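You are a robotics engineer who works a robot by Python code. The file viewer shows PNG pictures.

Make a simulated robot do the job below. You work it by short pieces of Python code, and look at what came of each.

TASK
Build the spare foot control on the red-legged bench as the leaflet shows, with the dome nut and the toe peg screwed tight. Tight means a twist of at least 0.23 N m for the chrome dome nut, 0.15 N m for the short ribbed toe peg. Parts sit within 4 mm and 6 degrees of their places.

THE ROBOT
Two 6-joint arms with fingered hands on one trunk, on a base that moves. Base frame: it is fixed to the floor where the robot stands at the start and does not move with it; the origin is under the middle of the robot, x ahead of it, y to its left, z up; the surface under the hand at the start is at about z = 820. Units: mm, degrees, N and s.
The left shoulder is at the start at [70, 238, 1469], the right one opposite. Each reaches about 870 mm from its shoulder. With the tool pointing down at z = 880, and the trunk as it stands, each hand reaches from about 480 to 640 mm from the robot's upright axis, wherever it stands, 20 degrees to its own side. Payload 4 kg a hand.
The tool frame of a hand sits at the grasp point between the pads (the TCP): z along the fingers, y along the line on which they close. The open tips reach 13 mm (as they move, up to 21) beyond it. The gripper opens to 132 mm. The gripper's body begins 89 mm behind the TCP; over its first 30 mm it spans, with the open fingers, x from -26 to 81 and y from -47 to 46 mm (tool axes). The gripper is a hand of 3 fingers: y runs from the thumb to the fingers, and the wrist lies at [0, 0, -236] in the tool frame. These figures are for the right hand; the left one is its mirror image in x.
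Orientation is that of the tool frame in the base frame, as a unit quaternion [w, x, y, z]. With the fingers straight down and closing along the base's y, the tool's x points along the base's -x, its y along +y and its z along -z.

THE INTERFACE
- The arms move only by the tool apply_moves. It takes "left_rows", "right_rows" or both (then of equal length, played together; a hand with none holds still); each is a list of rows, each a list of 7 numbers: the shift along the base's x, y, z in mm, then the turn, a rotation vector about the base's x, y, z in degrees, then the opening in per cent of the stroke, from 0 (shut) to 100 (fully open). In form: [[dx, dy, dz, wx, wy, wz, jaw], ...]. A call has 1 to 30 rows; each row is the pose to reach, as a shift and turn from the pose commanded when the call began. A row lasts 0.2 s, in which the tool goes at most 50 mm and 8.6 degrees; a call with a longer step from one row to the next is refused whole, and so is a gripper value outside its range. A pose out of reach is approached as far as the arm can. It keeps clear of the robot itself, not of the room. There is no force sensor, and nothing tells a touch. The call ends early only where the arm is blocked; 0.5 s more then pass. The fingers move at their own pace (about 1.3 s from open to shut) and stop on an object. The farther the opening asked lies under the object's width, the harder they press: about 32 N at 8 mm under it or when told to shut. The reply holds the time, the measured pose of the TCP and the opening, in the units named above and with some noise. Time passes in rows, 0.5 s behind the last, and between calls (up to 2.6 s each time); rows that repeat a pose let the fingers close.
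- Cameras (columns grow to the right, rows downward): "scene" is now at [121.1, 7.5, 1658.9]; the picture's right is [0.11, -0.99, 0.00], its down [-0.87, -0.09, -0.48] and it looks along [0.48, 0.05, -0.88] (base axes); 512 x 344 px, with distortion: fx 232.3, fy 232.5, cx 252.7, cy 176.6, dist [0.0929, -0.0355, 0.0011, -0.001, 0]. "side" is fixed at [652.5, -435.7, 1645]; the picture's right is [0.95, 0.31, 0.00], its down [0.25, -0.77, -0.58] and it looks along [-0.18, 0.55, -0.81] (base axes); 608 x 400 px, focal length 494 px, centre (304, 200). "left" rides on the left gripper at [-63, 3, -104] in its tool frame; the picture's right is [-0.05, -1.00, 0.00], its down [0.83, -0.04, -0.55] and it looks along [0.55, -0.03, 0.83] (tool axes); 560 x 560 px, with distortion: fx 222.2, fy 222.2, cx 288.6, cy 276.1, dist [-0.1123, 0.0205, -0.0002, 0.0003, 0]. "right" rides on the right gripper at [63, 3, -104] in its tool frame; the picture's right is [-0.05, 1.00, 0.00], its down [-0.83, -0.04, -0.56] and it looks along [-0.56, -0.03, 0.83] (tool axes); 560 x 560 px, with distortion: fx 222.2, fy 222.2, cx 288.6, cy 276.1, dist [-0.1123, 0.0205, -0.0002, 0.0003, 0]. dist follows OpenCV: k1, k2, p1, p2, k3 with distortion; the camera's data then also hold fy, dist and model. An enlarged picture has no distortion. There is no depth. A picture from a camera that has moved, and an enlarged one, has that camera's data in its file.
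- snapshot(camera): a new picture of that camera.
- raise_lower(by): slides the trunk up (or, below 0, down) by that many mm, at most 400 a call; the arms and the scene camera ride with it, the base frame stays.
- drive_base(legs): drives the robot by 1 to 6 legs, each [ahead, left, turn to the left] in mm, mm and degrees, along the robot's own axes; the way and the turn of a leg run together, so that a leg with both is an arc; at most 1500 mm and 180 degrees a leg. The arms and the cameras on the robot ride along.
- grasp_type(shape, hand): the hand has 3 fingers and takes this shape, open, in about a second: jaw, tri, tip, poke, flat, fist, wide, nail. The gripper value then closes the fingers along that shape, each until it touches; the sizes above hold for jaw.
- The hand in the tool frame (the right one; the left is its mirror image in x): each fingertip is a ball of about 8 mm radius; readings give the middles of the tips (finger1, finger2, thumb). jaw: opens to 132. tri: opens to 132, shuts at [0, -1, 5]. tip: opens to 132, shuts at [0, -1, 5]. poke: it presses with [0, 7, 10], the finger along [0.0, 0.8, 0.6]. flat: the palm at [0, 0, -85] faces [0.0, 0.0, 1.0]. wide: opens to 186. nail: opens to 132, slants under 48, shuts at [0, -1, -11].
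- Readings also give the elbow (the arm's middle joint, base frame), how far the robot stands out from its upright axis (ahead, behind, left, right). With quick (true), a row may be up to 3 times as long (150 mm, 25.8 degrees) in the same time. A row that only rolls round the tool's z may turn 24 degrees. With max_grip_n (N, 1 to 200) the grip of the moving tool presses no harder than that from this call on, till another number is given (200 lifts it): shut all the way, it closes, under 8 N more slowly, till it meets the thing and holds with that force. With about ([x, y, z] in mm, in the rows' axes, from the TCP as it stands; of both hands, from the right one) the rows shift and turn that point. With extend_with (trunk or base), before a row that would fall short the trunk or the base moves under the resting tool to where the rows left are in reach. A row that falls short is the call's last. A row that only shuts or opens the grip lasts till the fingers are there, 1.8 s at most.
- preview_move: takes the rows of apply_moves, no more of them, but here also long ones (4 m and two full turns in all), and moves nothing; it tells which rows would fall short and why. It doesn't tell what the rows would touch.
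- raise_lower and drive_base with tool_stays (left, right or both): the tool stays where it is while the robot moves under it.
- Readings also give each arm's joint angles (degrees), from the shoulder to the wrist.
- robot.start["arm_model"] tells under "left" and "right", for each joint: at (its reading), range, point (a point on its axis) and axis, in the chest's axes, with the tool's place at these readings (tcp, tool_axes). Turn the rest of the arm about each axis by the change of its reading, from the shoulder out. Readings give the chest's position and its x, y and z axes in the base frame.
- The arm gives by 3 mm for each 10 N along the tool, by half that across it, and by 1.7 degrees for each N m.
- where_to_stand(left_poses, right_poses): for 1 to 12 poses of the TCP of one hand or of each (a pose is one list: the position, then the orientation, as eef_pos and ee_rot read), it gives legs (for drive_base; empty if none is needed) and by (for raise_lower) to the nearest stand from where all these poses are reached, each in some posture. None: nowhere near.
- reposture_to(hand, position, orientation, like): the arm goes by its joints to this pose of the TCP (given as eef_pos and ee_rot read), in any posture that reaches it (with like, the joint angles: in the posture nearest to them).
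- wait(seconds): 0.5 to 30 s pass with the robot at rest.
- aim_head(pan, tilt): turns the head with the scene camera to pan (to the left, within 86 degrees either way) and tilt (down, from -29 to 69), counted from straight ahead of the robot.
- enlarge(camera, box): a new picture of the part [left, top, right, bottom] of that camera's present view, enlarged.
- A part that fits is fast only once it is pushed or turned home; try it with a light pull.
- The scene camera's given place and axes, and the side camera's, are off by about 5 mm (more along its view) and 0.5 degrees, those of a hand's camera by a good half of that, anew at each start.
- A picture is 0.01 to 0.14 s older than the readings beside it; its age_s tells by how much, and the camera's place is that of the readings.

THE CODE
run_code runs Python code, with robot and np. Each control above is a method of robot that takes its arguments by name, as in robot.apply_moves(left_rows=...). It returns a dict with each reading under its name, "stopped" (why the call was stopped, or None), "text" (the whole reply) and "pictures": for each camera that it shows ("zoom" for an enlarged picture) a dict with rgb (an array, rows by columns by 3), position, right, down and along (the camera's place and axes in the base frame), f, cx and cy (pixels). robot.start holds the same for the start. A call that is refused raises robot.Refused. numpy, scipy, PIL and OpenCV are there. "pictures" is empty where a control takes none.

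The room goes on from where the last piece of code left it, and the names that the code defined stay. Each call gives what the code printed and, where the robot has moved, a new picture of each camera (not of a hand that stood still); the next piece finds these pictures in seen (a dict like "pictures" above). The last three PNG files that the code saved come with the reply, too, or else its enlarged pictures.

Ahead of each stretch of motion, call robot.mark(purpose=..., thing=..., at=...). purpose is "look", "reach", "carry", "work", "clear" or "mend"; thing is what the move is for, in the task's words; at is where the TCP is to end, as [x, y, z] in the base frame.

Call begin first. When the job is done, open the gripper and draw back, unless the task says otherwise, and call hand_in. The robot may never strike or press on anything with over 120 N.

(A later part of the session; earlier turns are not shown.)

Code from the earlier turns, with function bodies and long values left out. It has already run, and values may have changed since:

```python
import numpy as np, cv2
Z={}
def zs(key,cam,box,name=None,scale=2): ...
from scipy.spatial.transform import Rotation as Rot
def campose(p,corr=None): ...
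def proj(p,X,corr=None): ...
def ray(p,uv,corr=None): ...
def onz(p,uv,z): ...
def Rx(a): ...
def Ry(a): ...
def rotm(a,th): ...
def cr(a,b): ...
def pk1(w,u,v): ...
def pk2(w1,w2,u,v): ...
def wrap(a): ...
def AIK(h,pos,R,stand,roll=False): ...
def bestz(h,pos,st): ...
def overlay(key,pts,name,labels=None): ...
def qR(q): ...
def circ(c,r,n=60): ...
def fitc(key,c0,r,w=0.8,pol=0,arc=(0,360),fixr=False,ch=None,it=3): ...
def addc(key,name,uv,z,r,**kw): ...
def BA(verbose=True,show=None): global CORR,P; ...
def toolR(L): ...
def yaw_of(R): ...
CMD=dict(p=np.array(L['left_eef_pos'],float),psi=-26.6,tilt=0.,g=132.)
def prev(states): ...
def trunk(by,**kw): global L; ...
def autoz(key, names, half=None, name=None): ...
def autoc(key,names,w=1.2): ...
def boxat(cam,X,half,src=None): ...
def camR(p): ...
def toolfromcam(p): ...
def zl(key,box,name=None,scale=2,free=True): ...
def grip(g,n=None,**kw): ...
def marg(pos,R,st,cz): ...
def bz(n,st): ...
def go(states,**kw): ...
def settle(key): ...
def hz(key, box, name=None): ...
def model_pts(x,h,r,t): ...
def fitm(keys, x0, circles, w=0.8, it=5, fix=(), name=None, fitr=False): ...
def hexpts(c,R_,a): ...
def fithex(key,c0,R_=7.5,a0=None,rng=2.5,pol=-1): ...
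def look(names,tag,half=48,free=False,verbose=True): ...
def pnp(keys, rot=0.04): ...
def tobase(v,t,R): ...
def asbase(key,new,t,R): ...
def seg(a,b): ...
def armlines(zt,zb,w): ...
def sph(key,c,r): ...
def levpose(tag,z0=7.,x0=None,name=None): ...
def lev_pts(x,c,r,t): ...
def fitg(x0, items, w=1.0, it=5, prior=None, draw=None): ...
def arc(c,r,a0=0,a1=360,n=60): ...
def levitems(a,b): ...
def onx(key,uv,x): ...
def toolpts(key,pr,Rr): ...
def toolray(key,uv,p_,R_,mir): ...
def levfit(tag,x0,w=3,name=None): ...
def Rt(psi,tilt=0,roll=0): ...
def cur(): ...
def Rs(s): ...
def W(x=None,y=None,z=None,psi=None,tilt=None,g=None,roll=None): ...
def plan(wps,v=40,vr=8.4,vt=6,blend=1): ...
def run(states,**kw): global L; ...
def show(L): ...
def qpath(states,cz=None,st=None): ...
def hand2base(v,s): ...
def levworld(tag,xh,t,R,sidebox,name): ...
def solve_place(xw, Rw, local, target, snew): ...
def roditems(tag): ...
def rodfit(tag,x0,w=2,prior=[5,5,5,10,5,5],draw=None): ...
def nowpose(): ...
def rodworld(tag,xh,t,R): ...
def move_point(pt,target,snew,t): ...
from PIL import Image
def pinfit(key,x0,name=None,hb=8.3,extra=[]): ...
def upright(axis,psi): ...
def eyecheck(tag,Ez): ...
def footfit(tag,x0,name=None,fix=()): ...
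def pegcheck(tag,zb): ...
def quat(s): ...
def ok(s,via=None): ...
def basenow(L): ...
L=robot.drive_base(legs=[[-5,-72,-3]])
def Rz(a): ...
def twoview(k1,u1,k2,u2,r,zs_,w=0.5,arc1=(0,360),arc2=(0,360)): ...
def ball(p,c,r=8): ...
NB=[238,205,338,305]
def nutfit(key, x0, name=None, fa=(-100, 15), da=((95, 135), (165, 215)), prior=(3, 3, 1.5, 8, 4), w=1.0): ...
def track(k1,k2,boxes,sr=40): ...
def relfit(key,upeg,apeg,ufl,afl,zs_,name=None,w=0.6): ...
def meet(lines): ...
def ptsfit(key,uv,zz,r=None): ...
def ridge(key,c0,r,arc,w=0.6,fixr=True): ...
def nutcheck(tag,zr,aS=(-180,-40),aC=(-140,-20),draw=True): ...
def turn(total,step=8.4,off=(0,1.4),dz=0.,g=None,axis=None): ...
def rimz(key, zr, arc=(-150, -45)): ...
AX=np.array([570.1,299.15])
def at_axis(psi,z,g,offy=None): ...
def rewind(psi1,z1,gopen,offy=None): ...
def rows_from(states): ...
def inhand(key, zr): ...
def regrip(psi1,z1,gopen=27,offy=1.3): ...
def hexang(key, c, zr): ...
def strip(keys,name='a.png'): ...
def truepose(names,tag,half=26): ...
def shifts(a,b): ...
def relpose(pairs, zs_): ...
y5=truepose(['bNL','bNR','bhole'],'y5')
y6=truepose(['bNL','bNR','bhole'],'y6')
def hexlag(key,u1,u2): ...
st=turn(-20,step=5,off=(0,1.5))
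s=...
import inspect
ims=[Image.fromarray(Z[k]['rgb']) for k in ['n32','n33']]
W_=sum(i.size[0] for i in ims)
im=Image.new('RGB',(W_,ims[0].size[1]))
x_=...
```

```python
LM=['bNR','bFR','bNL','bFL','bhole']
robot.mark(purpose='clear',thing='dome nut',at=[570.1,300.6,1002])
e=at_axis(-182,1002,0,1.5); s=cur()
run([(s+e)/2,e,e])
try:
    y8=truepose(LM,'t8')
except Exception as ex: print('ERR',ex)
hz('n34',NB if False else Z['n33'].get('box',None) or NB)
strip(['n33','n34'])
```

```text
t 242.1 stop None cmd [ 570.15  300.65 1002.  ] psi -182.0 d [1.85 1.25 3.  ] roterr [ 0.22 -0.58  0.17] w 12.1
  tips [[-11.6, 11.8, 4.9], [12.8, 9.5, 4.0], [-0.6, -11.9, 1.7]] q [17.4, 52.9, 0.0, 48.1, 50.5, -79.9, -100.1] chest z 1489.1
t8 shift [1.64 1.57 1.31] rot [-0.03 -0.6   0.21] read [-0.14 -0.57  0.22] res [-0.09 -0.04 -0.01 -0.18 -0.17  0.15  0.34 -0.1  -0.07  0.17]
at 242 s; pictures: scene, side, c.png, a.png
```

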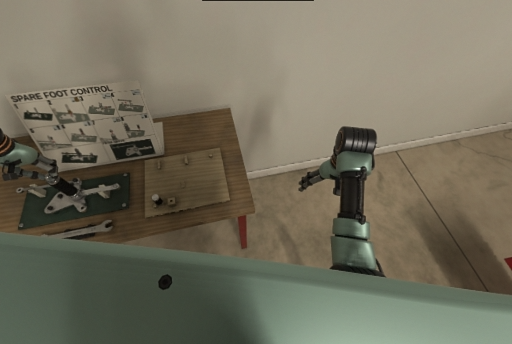

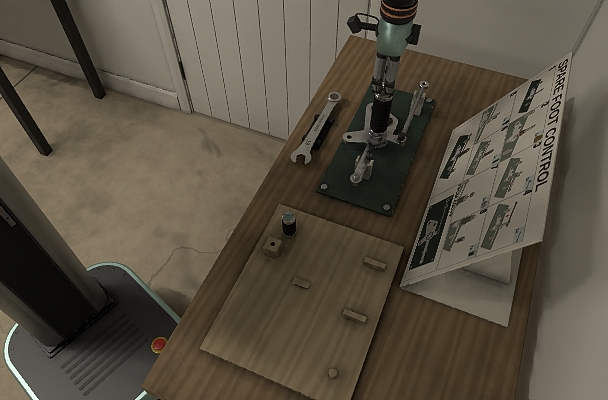

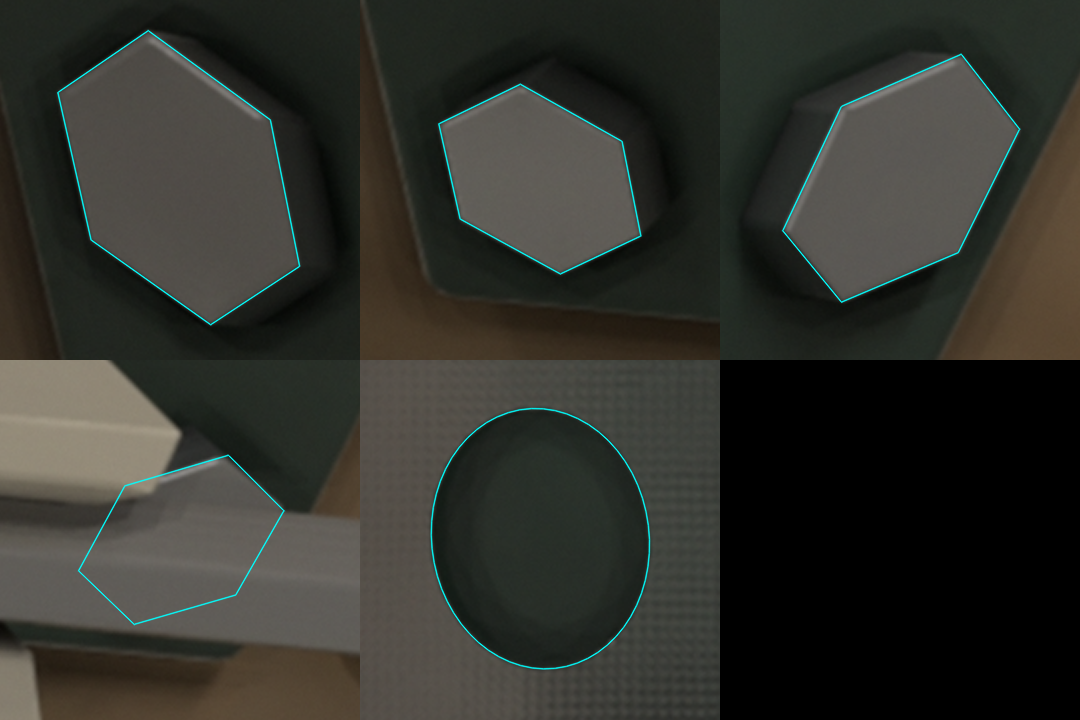

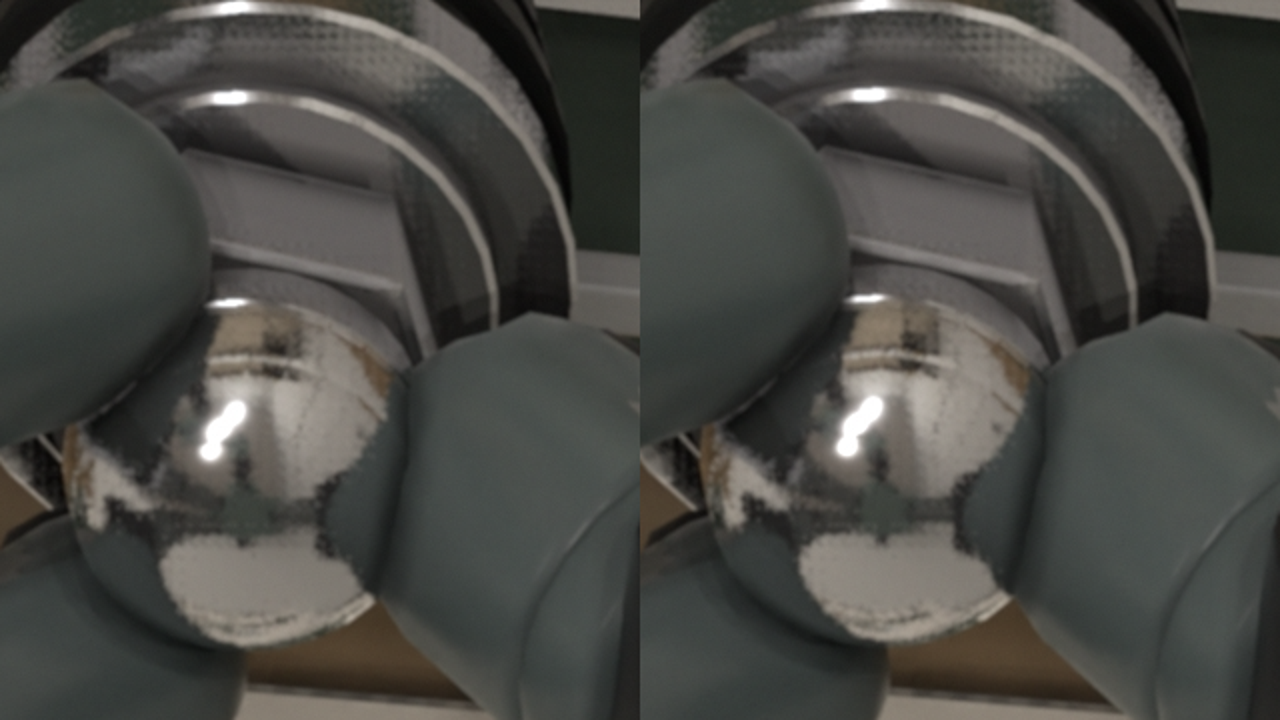

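```python
for n in ['y3','y4','y5','y6','y7','y8']: print(n,np.round(globals()[n],3))
zs('lf','side',[400,50,600,330],'a.png')
zs('sp','side',[270,70,370,180],'b.png')
zs('lf2','scene',[0,75,170,185],'c.png')
```

```text
y3 [-0.92  2.78 -0.14 -0.13  0.4   0.13]
y4 [ 1.06  1.41 -1.69 -0.46  0.17 -0.39]
y5 [ 1.42  2.36 -1.2  -0.1  -0.1   0.4 ]
y6 [ 0.2   0.49 -1.27 -0.31 -0.03 -0.02]
y7 [ 6.54  4.22  1.    0.25 -0.66  0.51]
y8 [ 1.64  1.57  1.31 -0.03 -0.6   0.21]
at 242 s; pictures: a.png, b.png, c.png
```

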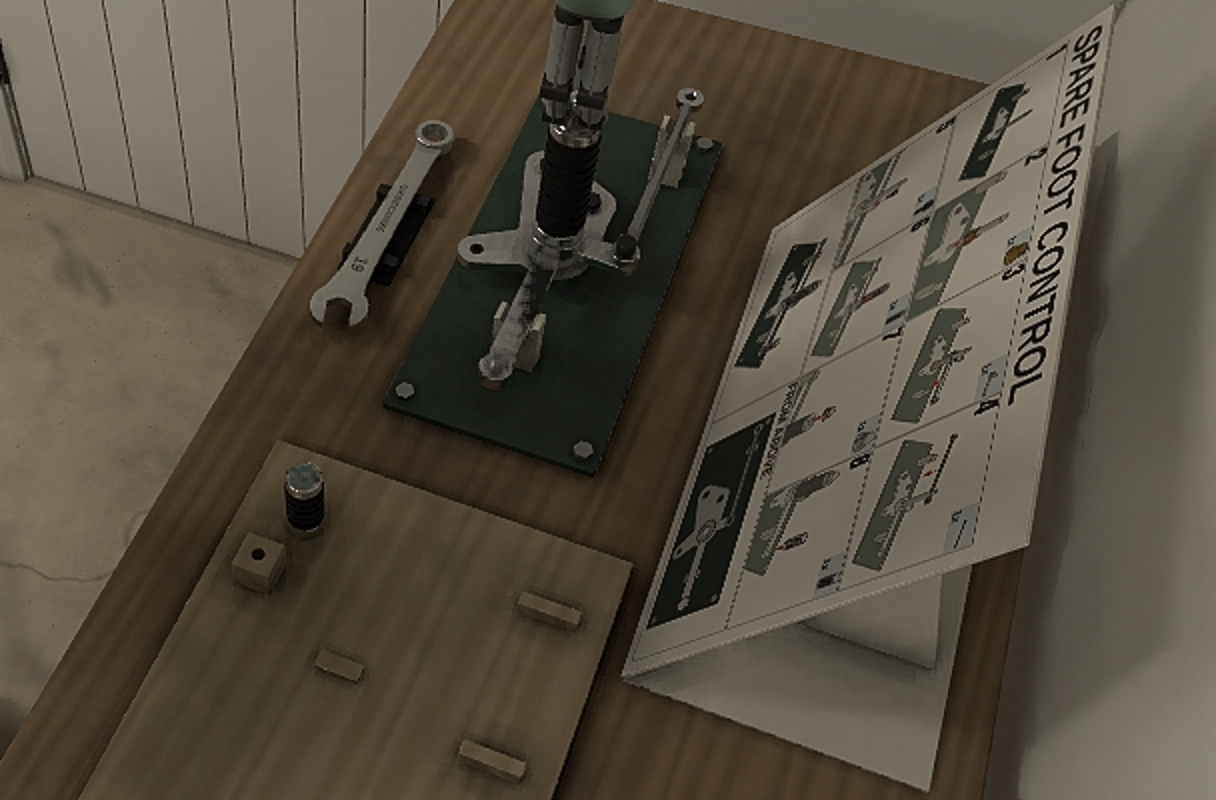

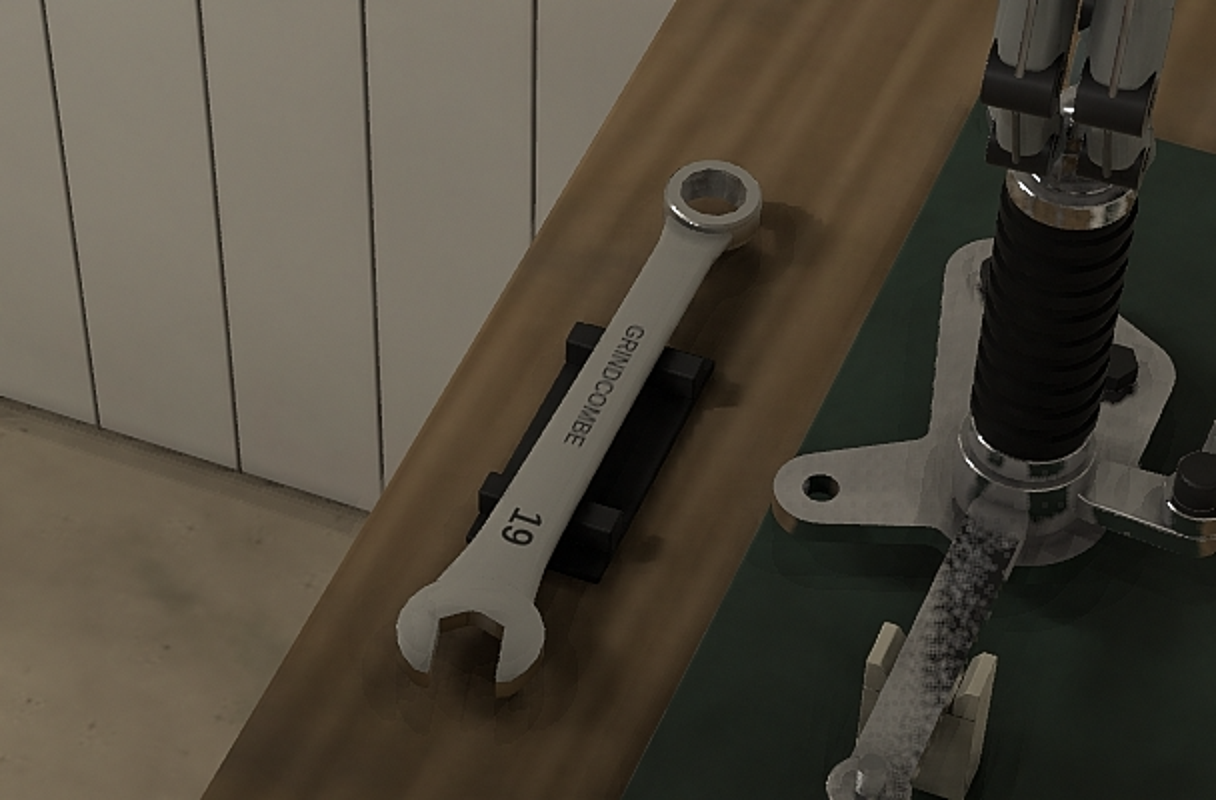

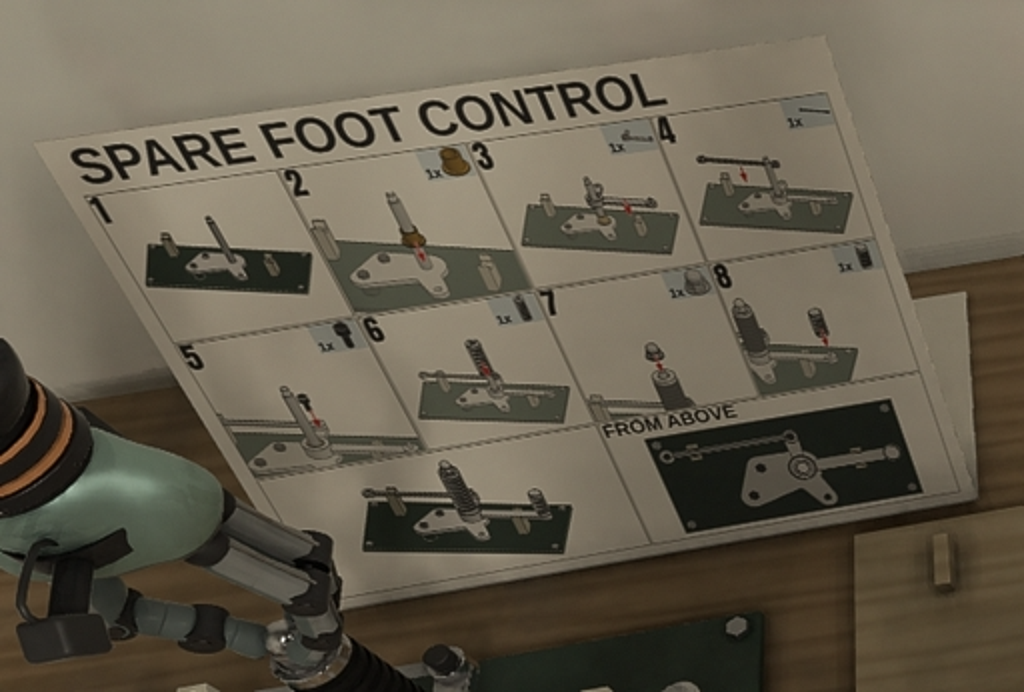

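```python
robot.mark(purpose='work',thing='dome nut',at=[571,301,996])
AX0=AX.copy(); AX=np.array([571.0,299.3])
sts=[at_axis(-182,999,0,1.5),at_axis(-183,996,0,1.5),at_axis(-187,996,0,1.5),at_axis(-191,996,0,1.5),at_axis(-195,996,0,1.5)]
go(np.array(sts))
y9=truepose(['bNR','bFR','bNL','bhole'],'t9')
hz('n35',NB)
ims=[Image.fromarray(Z[k]['rgb']) for k in ['n34','n35']]
Image.fromarray(np.hstack([Z[k]['rgb'] for k in ['n34','n35']])).resize((2240//2*1,560)).save('b.png')
strip(['n34','n35'])
```

```text
t 243.6 stop None cmd [571.39 300.75 996.  ] psi -195.0 d [1.81 2.15 8.3 ] roterr [-0.16 -0.33  0.52] w 10.7
  tips [[-11.8, 14.8, 5.5], [12.2, -0.1, -0.2], [0.0, -10.4, 1.3]] q [20.3, 51.9, 0.0, 44.4, 48.8, -79.8, -115.1] chest z 1488.0
t9 shift [2.45 2.33 6.11] rot [-0.27 -0.24  0.35] read [-0.41 -0.28  0.49] res [-0.01  0.01  0.04 -0.03  0.03  0.03 -0.06 -0.01]
at 244 s; pictures: scene, left, side, c.png, b.png, a.png
```

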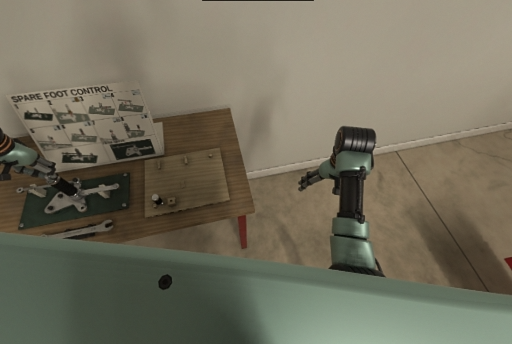

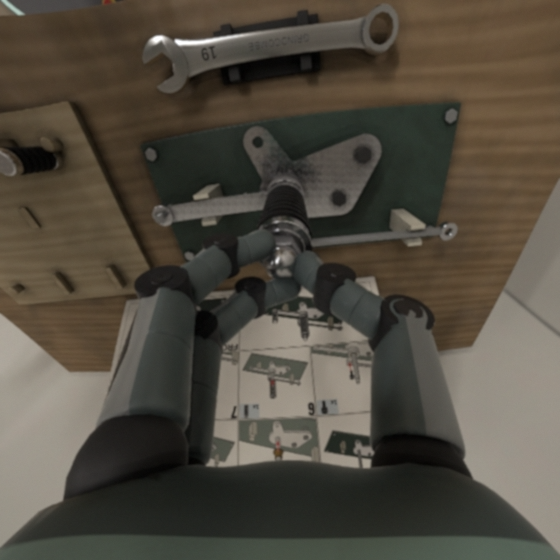

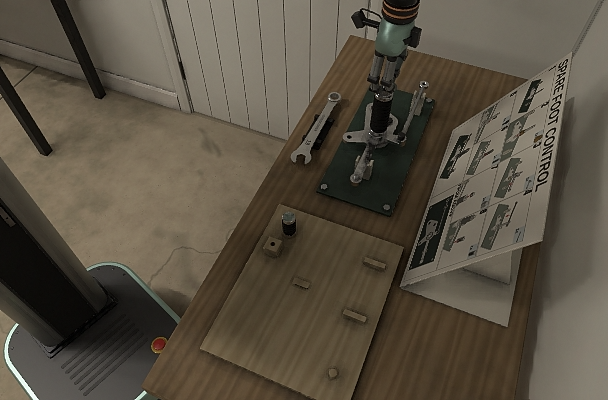

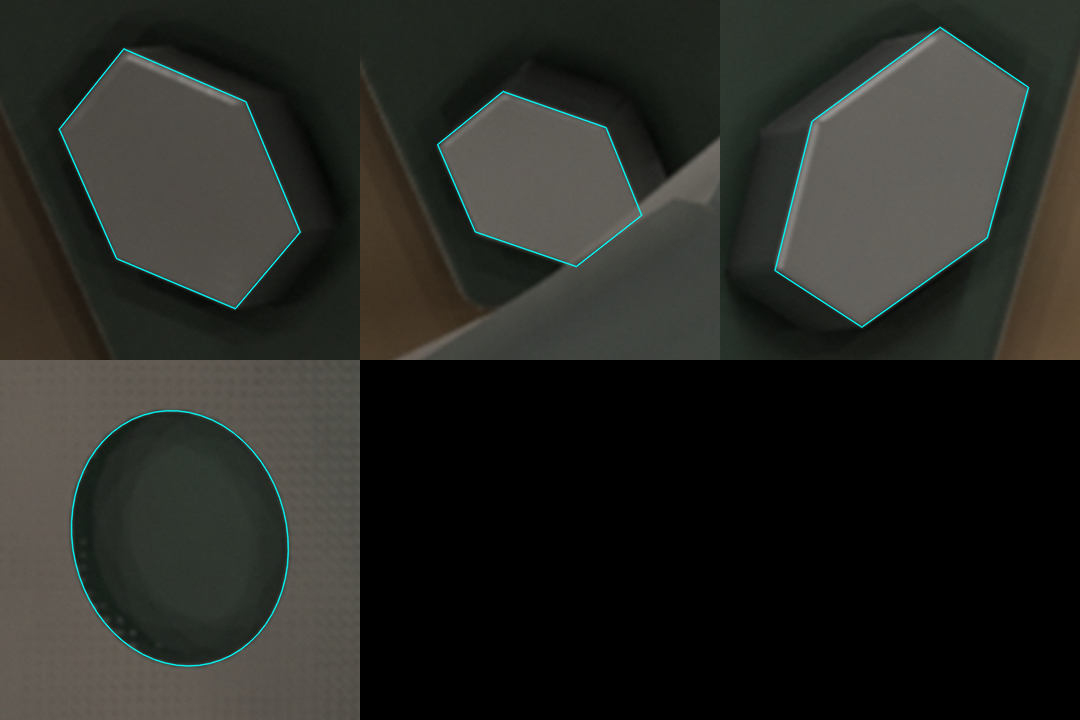

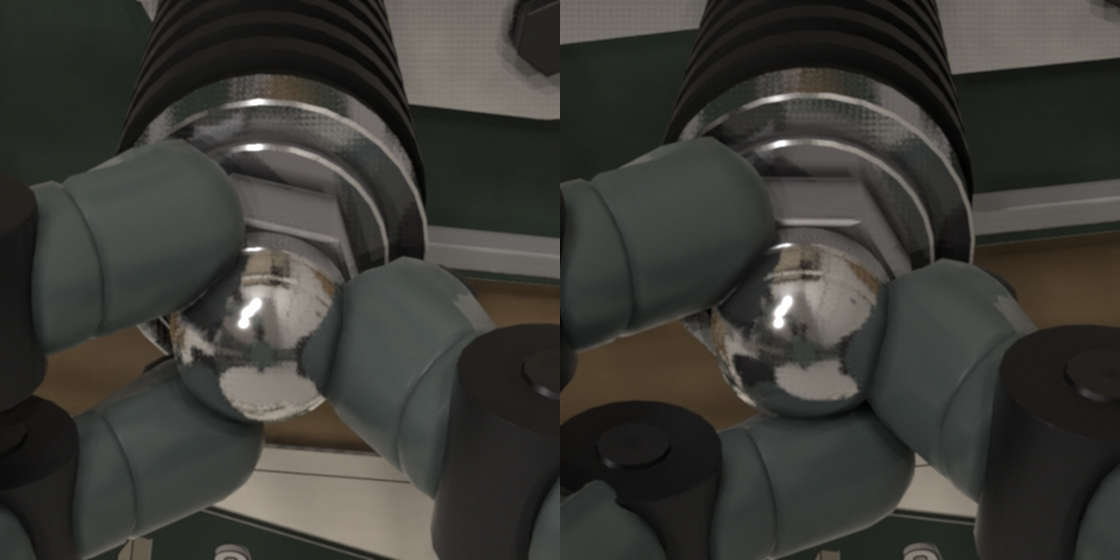

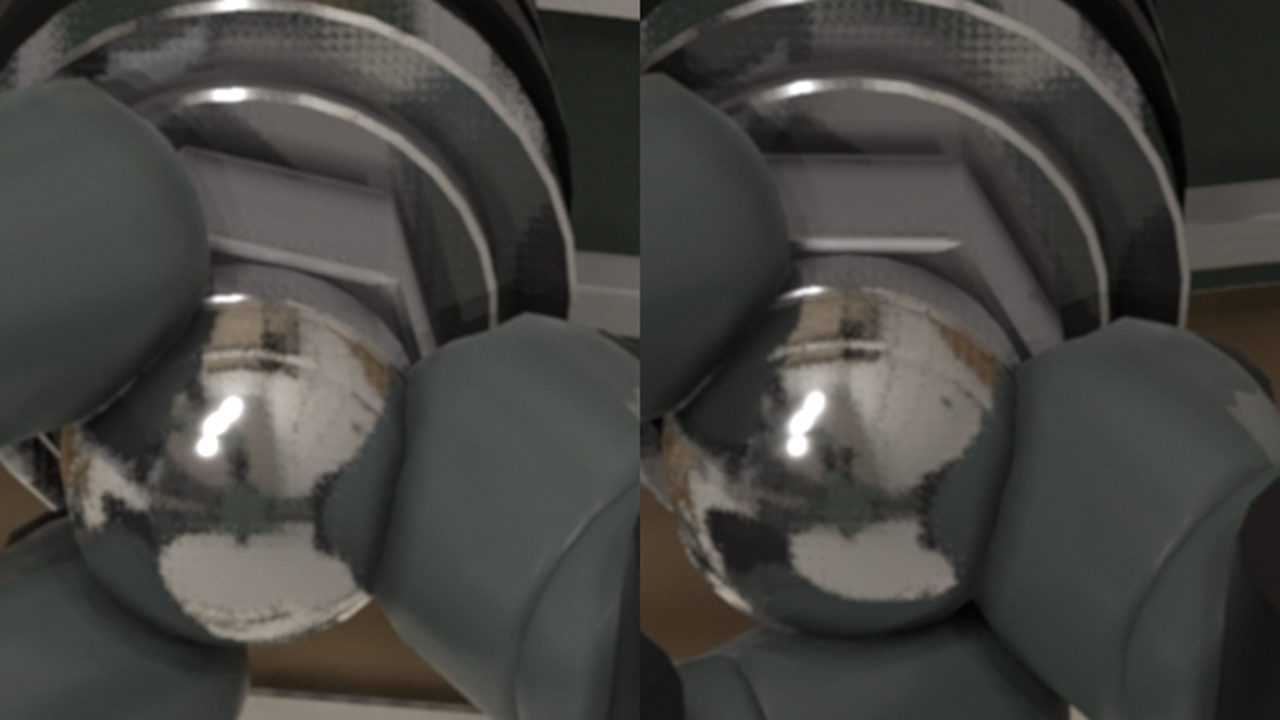

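```python
tT=CMD['p']+y9[:3]; RT=Rot.from_rotvec(np.radians(y9[3:])).as_matrix()@Rs(cur())
def hzb(key,box,name=None,t=None,R=None):
    zs(key,'left',box,name); asbase(key,key,tT if t is None else t,RT if R is None else R); return Z[key]
hzb('spO',[125,5,235,115],'a.png'); hzb('spM',[205,0,335,110],'b.png'); hzb('spR',[330,0,420,80],'c.png')
```

```text
at 244 s; pictures: a.png, b.png, c.png
```

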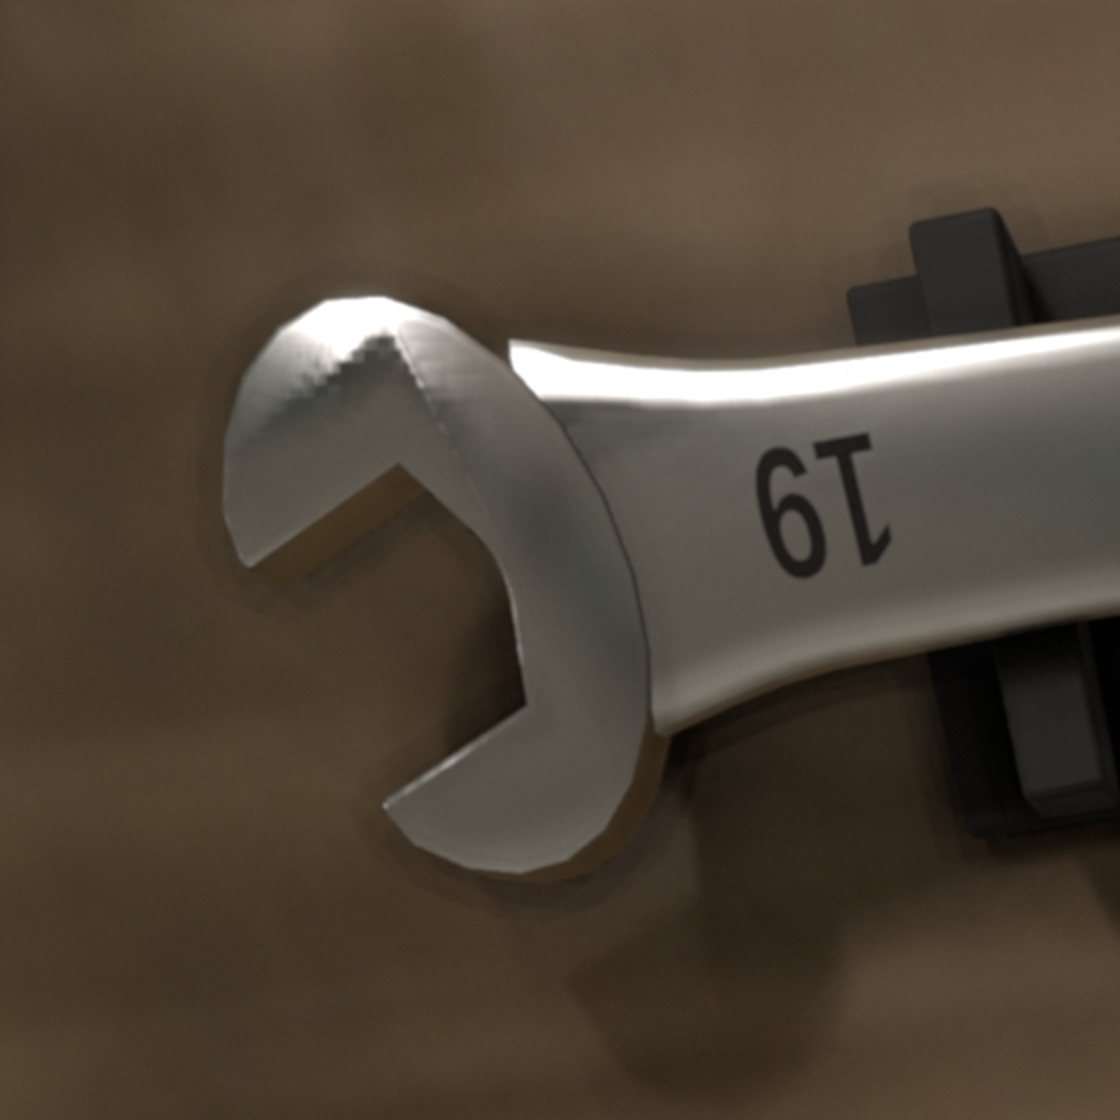

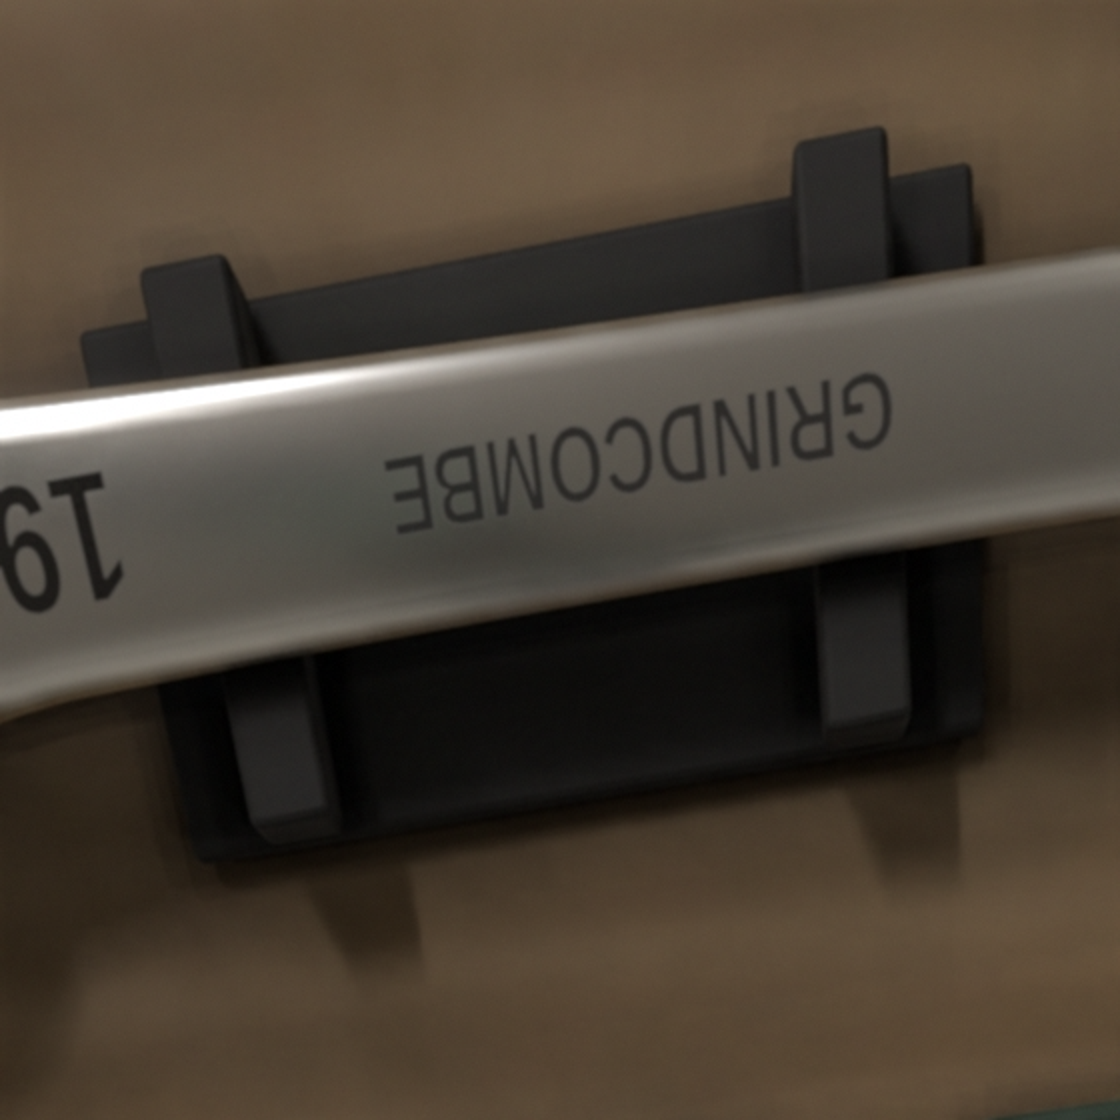

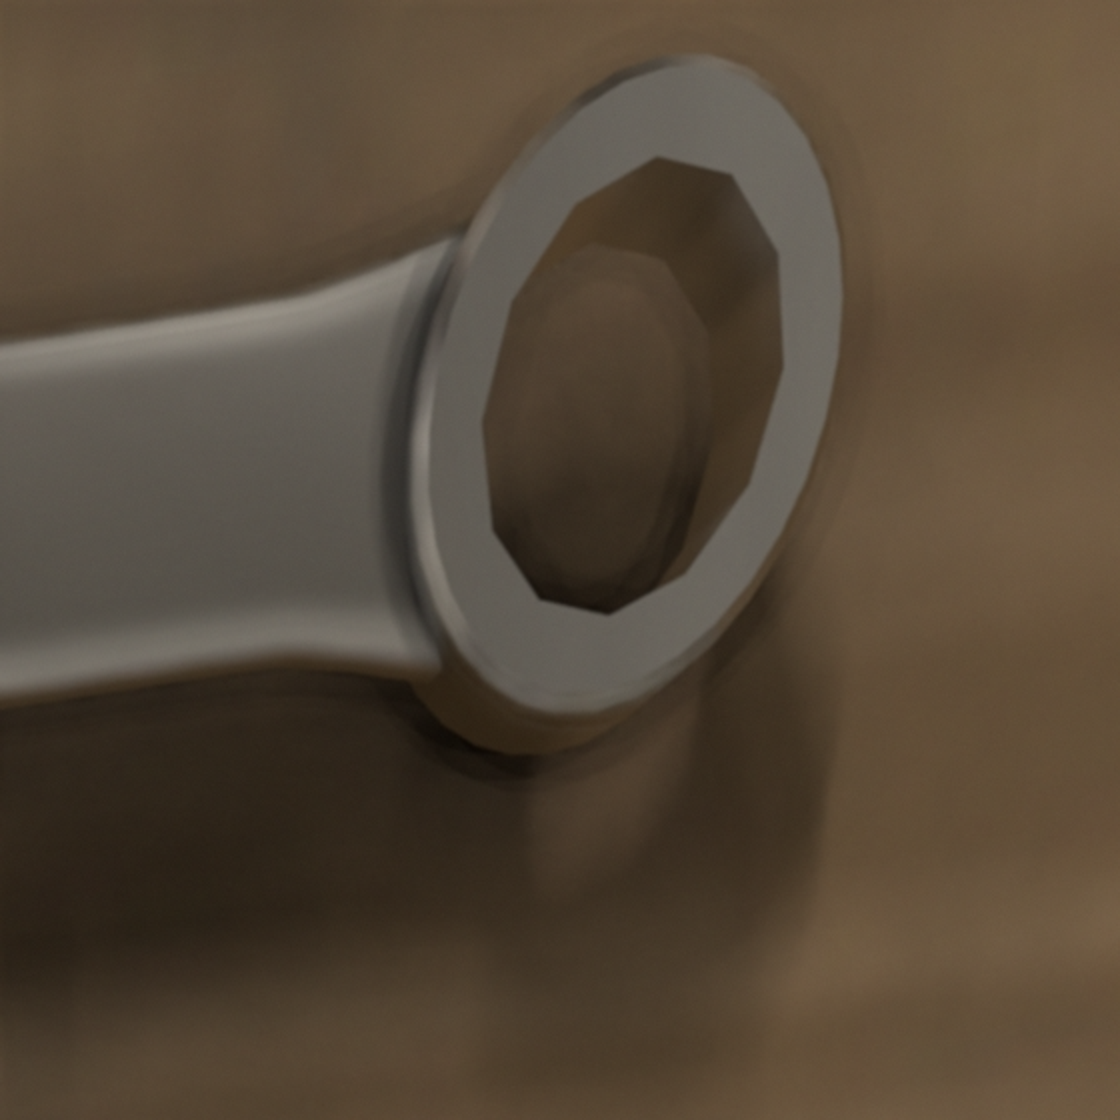

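```python
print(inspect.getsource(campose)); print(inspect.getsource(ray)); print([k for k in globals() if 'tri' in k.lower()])
zs('sO','side',[282,138,328,168],'a.png'); zs('sM','side',[296,108,350,144],'b.png'); zs('sR','side',[318,86,354,110],'c.png')
```

```text
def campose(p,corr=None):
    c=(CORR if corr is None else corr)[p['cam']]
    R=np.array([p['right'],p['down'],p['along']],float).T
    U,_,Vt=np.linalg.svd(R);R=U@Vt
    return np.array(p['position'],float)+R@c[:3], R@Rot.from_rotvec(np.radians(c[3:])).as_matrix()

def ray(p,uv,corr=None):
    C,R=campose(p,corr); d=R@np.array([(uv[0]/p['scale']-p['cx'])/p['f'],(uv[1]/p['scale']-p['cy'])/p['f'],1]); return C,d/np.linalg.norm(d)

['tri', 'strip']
at 244 s; pictures: a.png, b.png, c.png
```

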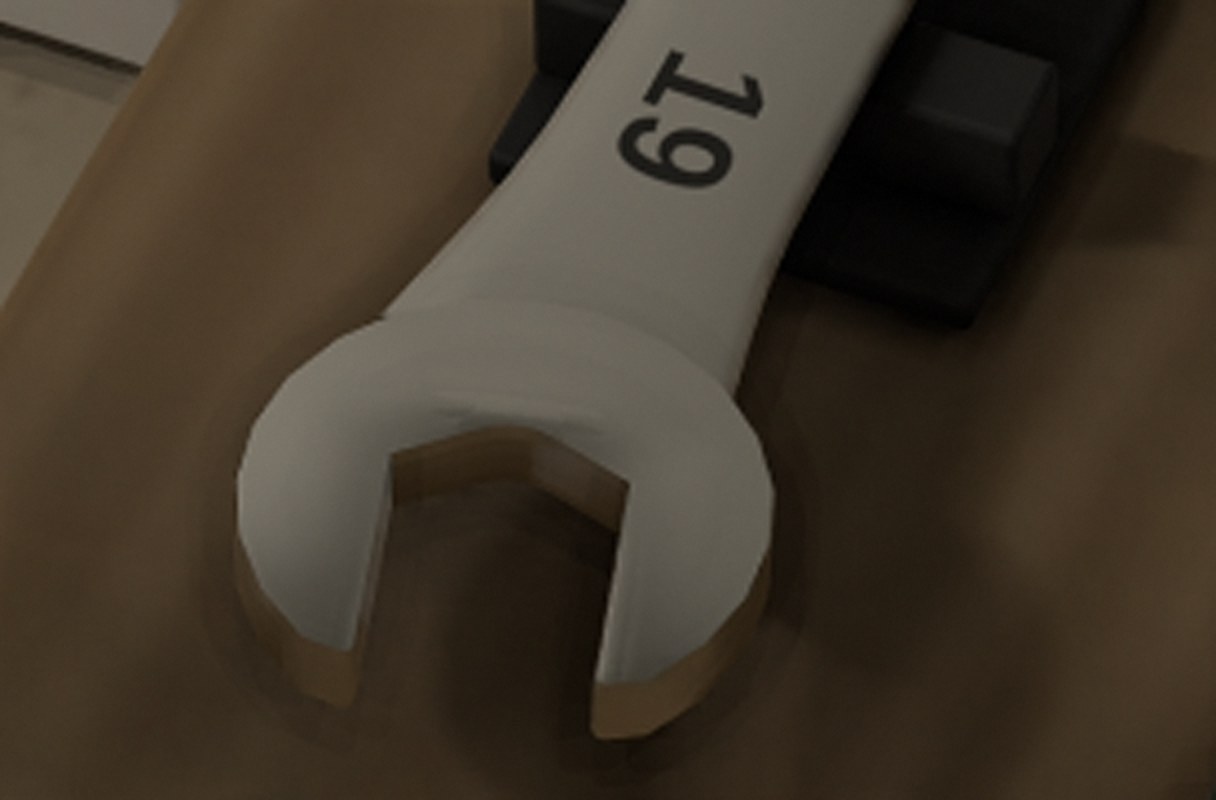

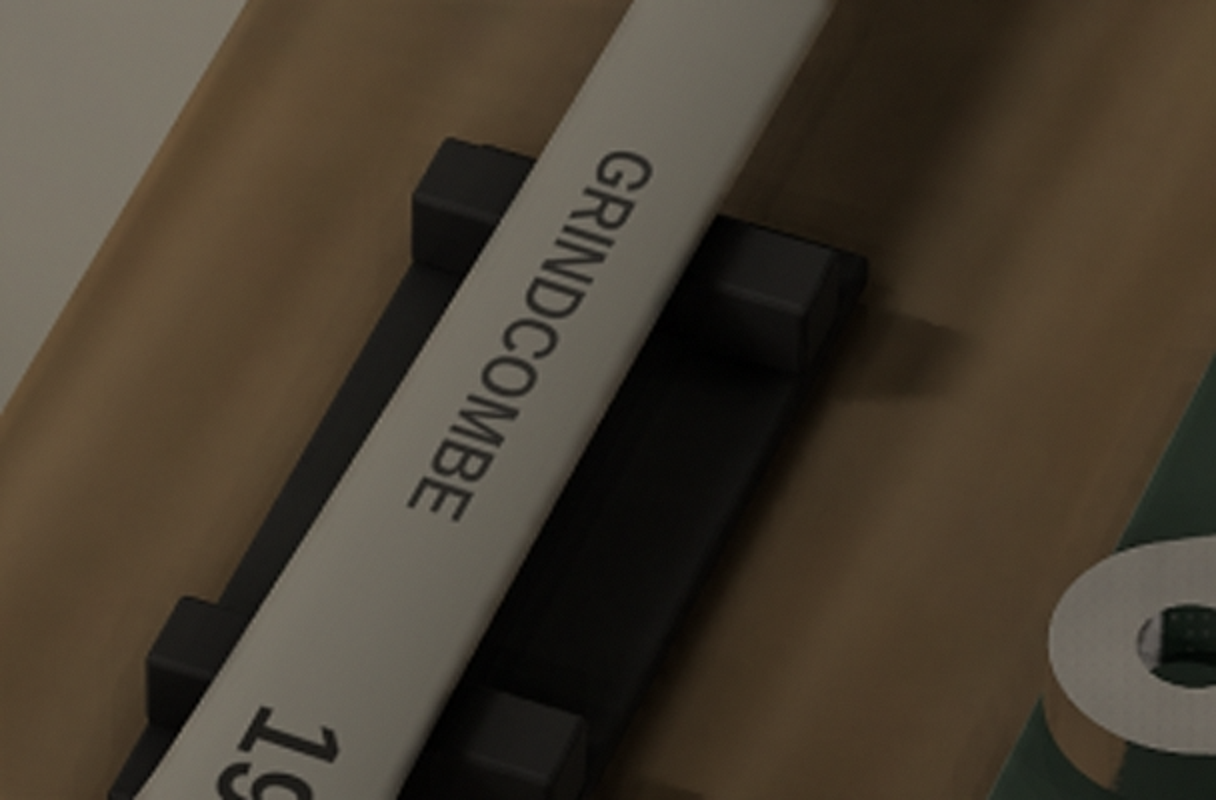

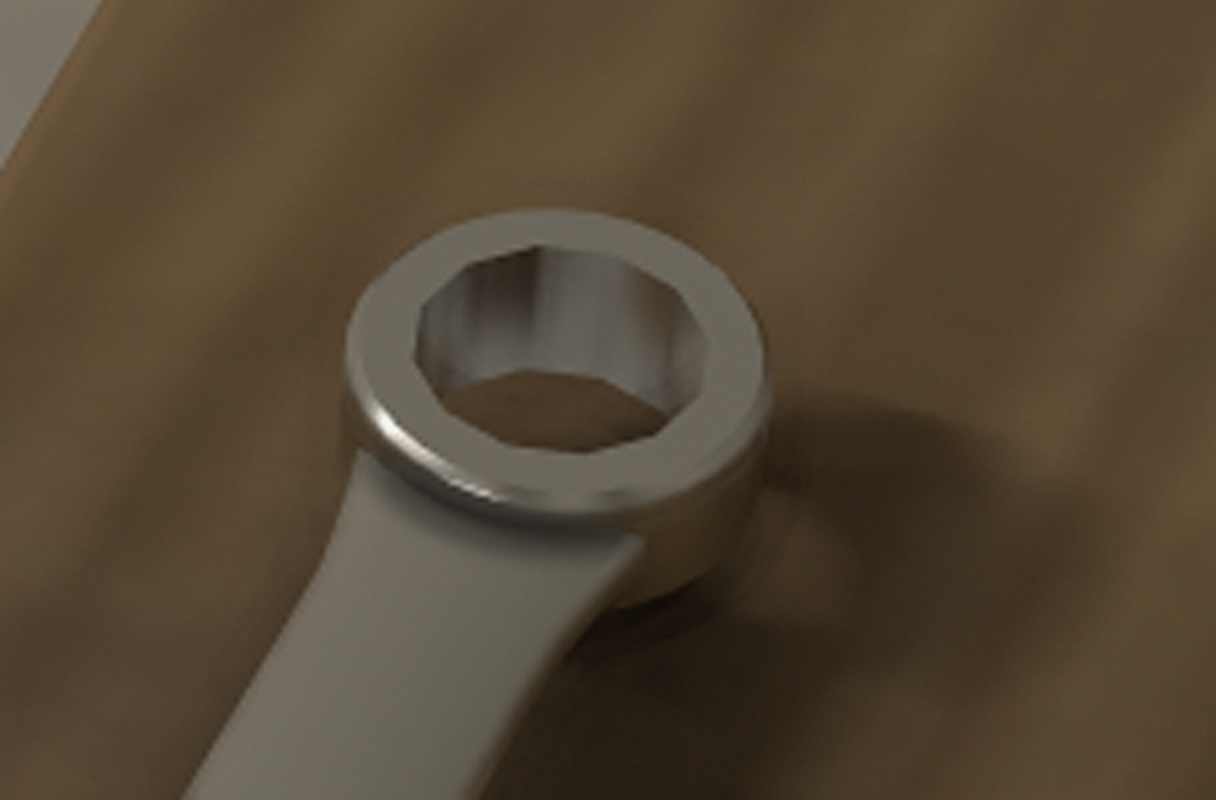

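```python
def tri2(obs):
    A=np.zeros((3,3)); b=np.zeros(3); rs=[]
    for k,uv in obs:
        C,d=ray(Z[k],uv); M=np.eye(3)-np.outer(d,d); A+=M; b+=M@C; rs.append((C,M))
    X=np.linalg.solve(A,b); return X,max(np.linalg.norm(M@(X-C)) for C,M in rs)
S={}
for n,o in dict(
 tipN=[('spO',(247,567)),('sO',(352,650))], inN=[('spO',(400,463)),('sO',(390,456))],
 inF=[('spO',(527,705)),('sO',(629,483))], tipF=[('spO',(384,804)),('sO',(597,683))],
 barA_Fo=[('spM',(252,822)),('sM',(545,782))], barA_Fi=[('spM',(325,808)),('sM',(583,718))],
 barB_Fi=[('spM',(826,726)),('sM',(803,310))], barB_Fo=[('spM',(908,708)),('sM',(838,250))],
 barB_Ni=[('spM',(797,145)),('sM',(413,193))], barA_No=[('spM',(142,270)),('sM',(148,657))],
 baseF=[('spM',(198,852)),('sO',(968,312))],
 txtE=[('spM',(397,532)),('sM',(461,521))], txtE2=[('spM',(385,460)),('sM',(408,505))],
 ring=[('spR',(633,386)),('sR',(561,349))]).items():
    S[n],e=tri2(o); print(n,S[n],round(e,2))
print('jaw gap',np.linalg.norm(S['tipN']-S['tipF']),np.linalg.norm(S['inN']-S['inF']))
for a,b in (('inN','tipN'),('inF','tipF')):
    d=S[b]-S[a]; print(np.degrees(np.arctan2(d[1],d[0])),np.linalg.norm(d))
# jaw thickness
def drop(key,X,uv):
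    zz=np.linspace(-20,0,201); u=proj(Z[key],X+np.c_[0*zz,0*zz,zz]); i=np.linalg.norm(u-uv,axis=1).argmin(); return zz[i],u[i]
print('thick',drop('sO',S['tipF'],(594,738)),drop('sO',S['tipN'],(348,707)),drop('spO',S['tipN'],(277,587)))
print('bar height',drop('sM',S['barB_Fi'],(800,372)))
zt=S['txtE'][2]
for k,u in [('spM',(0,398)),('spM',(300,368)),('spM',(560,333)),('spM',(800,295)),('spM',(1120,250)),('spM',(0,712)),('spM',(300,650)),('spM',(560,602)),('spM',(800,562)),('spM',(1120,512))]: print(u,onz(Z[k],u,zt-1.5))
print('ring r',[np.round(np.linalg.norm(onz(Z['spR'],u,S['ring'][2])-S['ring']),2) for u in [(658,157),(732,175),(778,253),(783,368),(749,485),(684,575),(609,614),(540,599),(493,529),(482,418),(511,303),(577,204)]])
```

```text
tipN [421.22 196.47 841.63] 0.4
inN [417.66 216.83 841.51] 0.47
inF [436.9  220.24 841.29] 0.49
tipF [440.79 199.85 840.86] 0.48
barA_Fo [453.79 270.76 834.91] 0.53
barA_Fi [454.73 279.85 835.2 ] 0.3
barB_Fi [460.18 339.85 835.9 ] 0.45
barB_Fo [460.87 349.54 835.55] 0.19
barB_Ni [417.16 344.38 834.92] 0.59
barA_No [411.03 274.88 834.51] 0.43
baseF [453.01 261.22 823.75] 0.13
txtE [436.88 295.91 841.48] 0.21
txtE2 [431.38 296.31 841.48] 0.39
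ring [445.14 413.14 844.71] 0.31
jaw gap 19.876988843369098 19.5383064515926
-80.09473771178378 20.67343179389347
-79.19787628897416 20.766356737391177
thick (np.float64(-6.6), array([602.61, 738.21])) (np.float64(-6.799999999999999), array([357.93, 706.84])) (np.float64(-6.399999999999999), array([280.12, 582.04]))
bar height (np.float64(-8.799999999999999), array([803.47, 372.29]))
(0, 398) [418.63 257.34 839.98]
(300, 368) [423.23 289.45 839.98]
(560, 333) [426.57 317.11 839.98]
(800, 295) [429.23 342.33 839.98]
(1120, 250) [433.09 375.29 839.98]
(0, 712) [440.73 246.63 839.98]
(300, 650) [443.09 282.16 839.98]
(560, 602) [445.52 312.   839.98]
(800, 562) [448.03 338.9  839.98]
(1120, 512) [451.56 373.97 839.98]
ring r [np.float64(10.25), np.float64(10.42), np.float64(10.64), np.float64(10.89), np.float64(11.28), np.float64(11.55), np.float64(11.65), np.float64(11.62), np.float64(11.33), np.float64(10.94), np.float64(10.56), np.float64(10.24)]
at 244 s; pictures: none, as the robot has not moved
```

```python
a,b=onz(dict(Z['n35'],**{}),(420,444),0),None
asbase('n35','n35w',tT,RT)
a,b=onz(Z['n35w'],(420,444),1001.2),onz(Z['n35w'],(600,446),1001.2); d=b-a; print('hex edge az',np.degrees(np.arctan2(d[1],d[0]))%60,a,b)
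NUTC=np.array([570.1,300.3])
def sp_state(psi,back=0,z=1003,g=0):
    jd=Rz(psi+16.4)@np.array([1,0,0.]); p=np.r_[NUTC,z]-jd*back-Rz(psi)@np.array([98.6,2.0,0])
    return np.r_[p,psi,0,g,0]
test=[np.array([436,310,846,-96,0,27,0.]),np.array([436,310,930,-96,0,27,0.])]
for ps in (0,-60): test+=[sp_state(ps,32),sp_state(ps),sp_state(ps-28),sp_state(ps-28,32)]
for s,q in zip(test,qpath(test)): print(np.round(s[:4],1),np.round(q,1))
```

```text
hex edge az 17.360274347975093 [ 559.91  299.26 1001.2 ] [ 561.74  307.41 1001.2 ]
[436. 310. 846. -96.] [ -4.9  45.7   0.   47.8  57.2 -58.  -16.1  22.8]
[436. 310. 930. -96.] [-22.8  61.4   0.   70.9  70.2 -59.4  -1.1  43.2]
[ 440.8  289.3 1003.     0. ] [ nan  nan  nan  nan  nan  nan  nan -99.]
[ 471.5  298.3 1003.     0. ] [-26.1  73.9   0.   77.6  80.2 -61.2 100.8  39.9]
[ 482.1  344.8 1003.   -28. ] [-19.5  70.7   0.   66.3  80.3 -64.7  61.7  41.3]
[ 450.8  351.3 1003.   -28. ] [-46.   86.7   0.   73.  103.9 -45.8  62.4  20. ]
[ 495.9  406.8 1003.   -60. ] [ -1.8  64.5   0.   45.   72.6 -71.1  12.   20. ]
[ 519.1  384.7 1003.   -60. ] [  6.7  60.9   0.   43.   64.3 -74.3  12.9  18. ]
[ 564.7  398.8 1003.   -88. ] [ nan  nan  nan  nan  nan  nan  nan -99.]
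[ 554.6  429.1 1003.   -88. ] [ nan  nan  nan  nan  nan  nan  nan -99.]
at 244 s; pictures: none, as the robot has not moved
```

```python
for ps in (61,1,-59):
    test=[sp_state(ps,26),sp_state(ps,13),sp_state(ps),sp_state(ps-10),sp_state(ps-20),sp_state(ps-25),sp_state(ps-25,13),sp_state(ps-25,26)]
    for s,q in zip(test,qpath(test)): print(np.round(s[:4],1),np.round(q,1))
    print()
print([ (j['range']) for j in robot.start['arm_model']['left']['joints']] if 'joints' in robot.start['arm_model']['left'] else robot.start['arm_model']['left'].keys())
```

```text
[ 518.4  187.7 1003.    61. ] [  0.   52.    0.   79.7  52.4 -83.9 167.4   4.6]
[ 521.2  200.4 1003.    61. ] [  0.1  53.    0.   77.7  53.6 -82.9 165.6   6.4]
[ 524.   213.1 1003.    61. ] [  0.4  53.8   0.   75.6  54.6 -82.1 163.8   8.2]
[ 509.6  222.4 1003.    51. ] [ -4.9  57.4   0.   78.4  58.8 -79.1 155.6  16.4]
[ 497.   234.1 1003.    41. ] [-10.1  61.2   0.   80.3  63.1 -75.5 146.7  25.3]
[ 491.5  240.7 1003.    36. ] [-12.7  63.2   0.   80.9  65.3 -73.5 142.   30. ]
[ 483.6  230.4 1003.    36. ] [-14.9  64.    0.   84.   65.6 -72.7 144.8  27.2]
[ 475.6  220.1 1003.    36. ] [-16.9  64.7   0.   87.   65.6 -72.  147.6  24.4]

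[ 446.7  288.8 1003.     1. ] [ nan  nan  nan  nan  nan  nan  nan -99.]
[ 459.1  292.7 1003.     1. ] [-34.3  79.5   0.   81.3  85.5 -54.7 105.   31.7]
[ 471.5  296.6 1003.     1. ] [-26.   73.8   0.   77.8  79.9 -61.4 102.2  40. ]
[ 472.4  313.7 1003.    -9. ] [-26.1  74.1   0.   74.8  81.9 -60.9  88.7  39.9]
[ 476.2  330.5 1003.   -19. ] [-23.6  72.8   0.   70.8  81.9 -62.3  74.7  42.4]
[ 479.2  338.6 1003.   -24. ] [-21.5  71.7   0.   68.4  81.2 -63.5  67.5  43.4]
[ 466.3  340.3 1003.   -24. ] [-29.9  76.5   0.   71.4  87.8 -57.7  68.9  36.1]
[ 453.4  342.  1003.   -24. ] [-42.4  84.5   0.   74.1  99.  -48.2  69.1  23.6]

[ 498.5  401.4 1003.   -59. ] [ -1.6  64.3   0.   45.9  72.  -71.3  14.   20.9]
[ 508.   392.6 1003.   -59. ] [  2.   62.8   0.   45.   68.5 -72.8  14.3  20. ]
[ 517.6  383.8 1003.   -59. ] [  5.6  61.2   0.   44.   65.1 -74.1  14.5  19. ]
[ 532.9  391.6 1003.   -69. ] [ 18.1  58.    0.   32.2  56.5 -75.   -2.4   7.2]
[ 549.3  396.7 1003.   -79. ] [ nan  nan  nan  nan  nan  nan  nan -99.]
[ 557.8  398.2 1003.   -84. ] [ nan  nan  nan  nan  nan  nan  nan -99.]
[ 552.9  410.2 1003.   -84. ] [ nan  nan  nan  nan  nan  nan  nan -99.]
[ 547.9  422.2 1003.   -84. ] [ nan  nan  nan  nan  nan  nan  nan -99.]

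dict_keys(['at', 'range', 'point', 'axis', 'slides', 'tcp', 'tool_axes'])
at 244 s; pictures: none, as the robot has not moved
```

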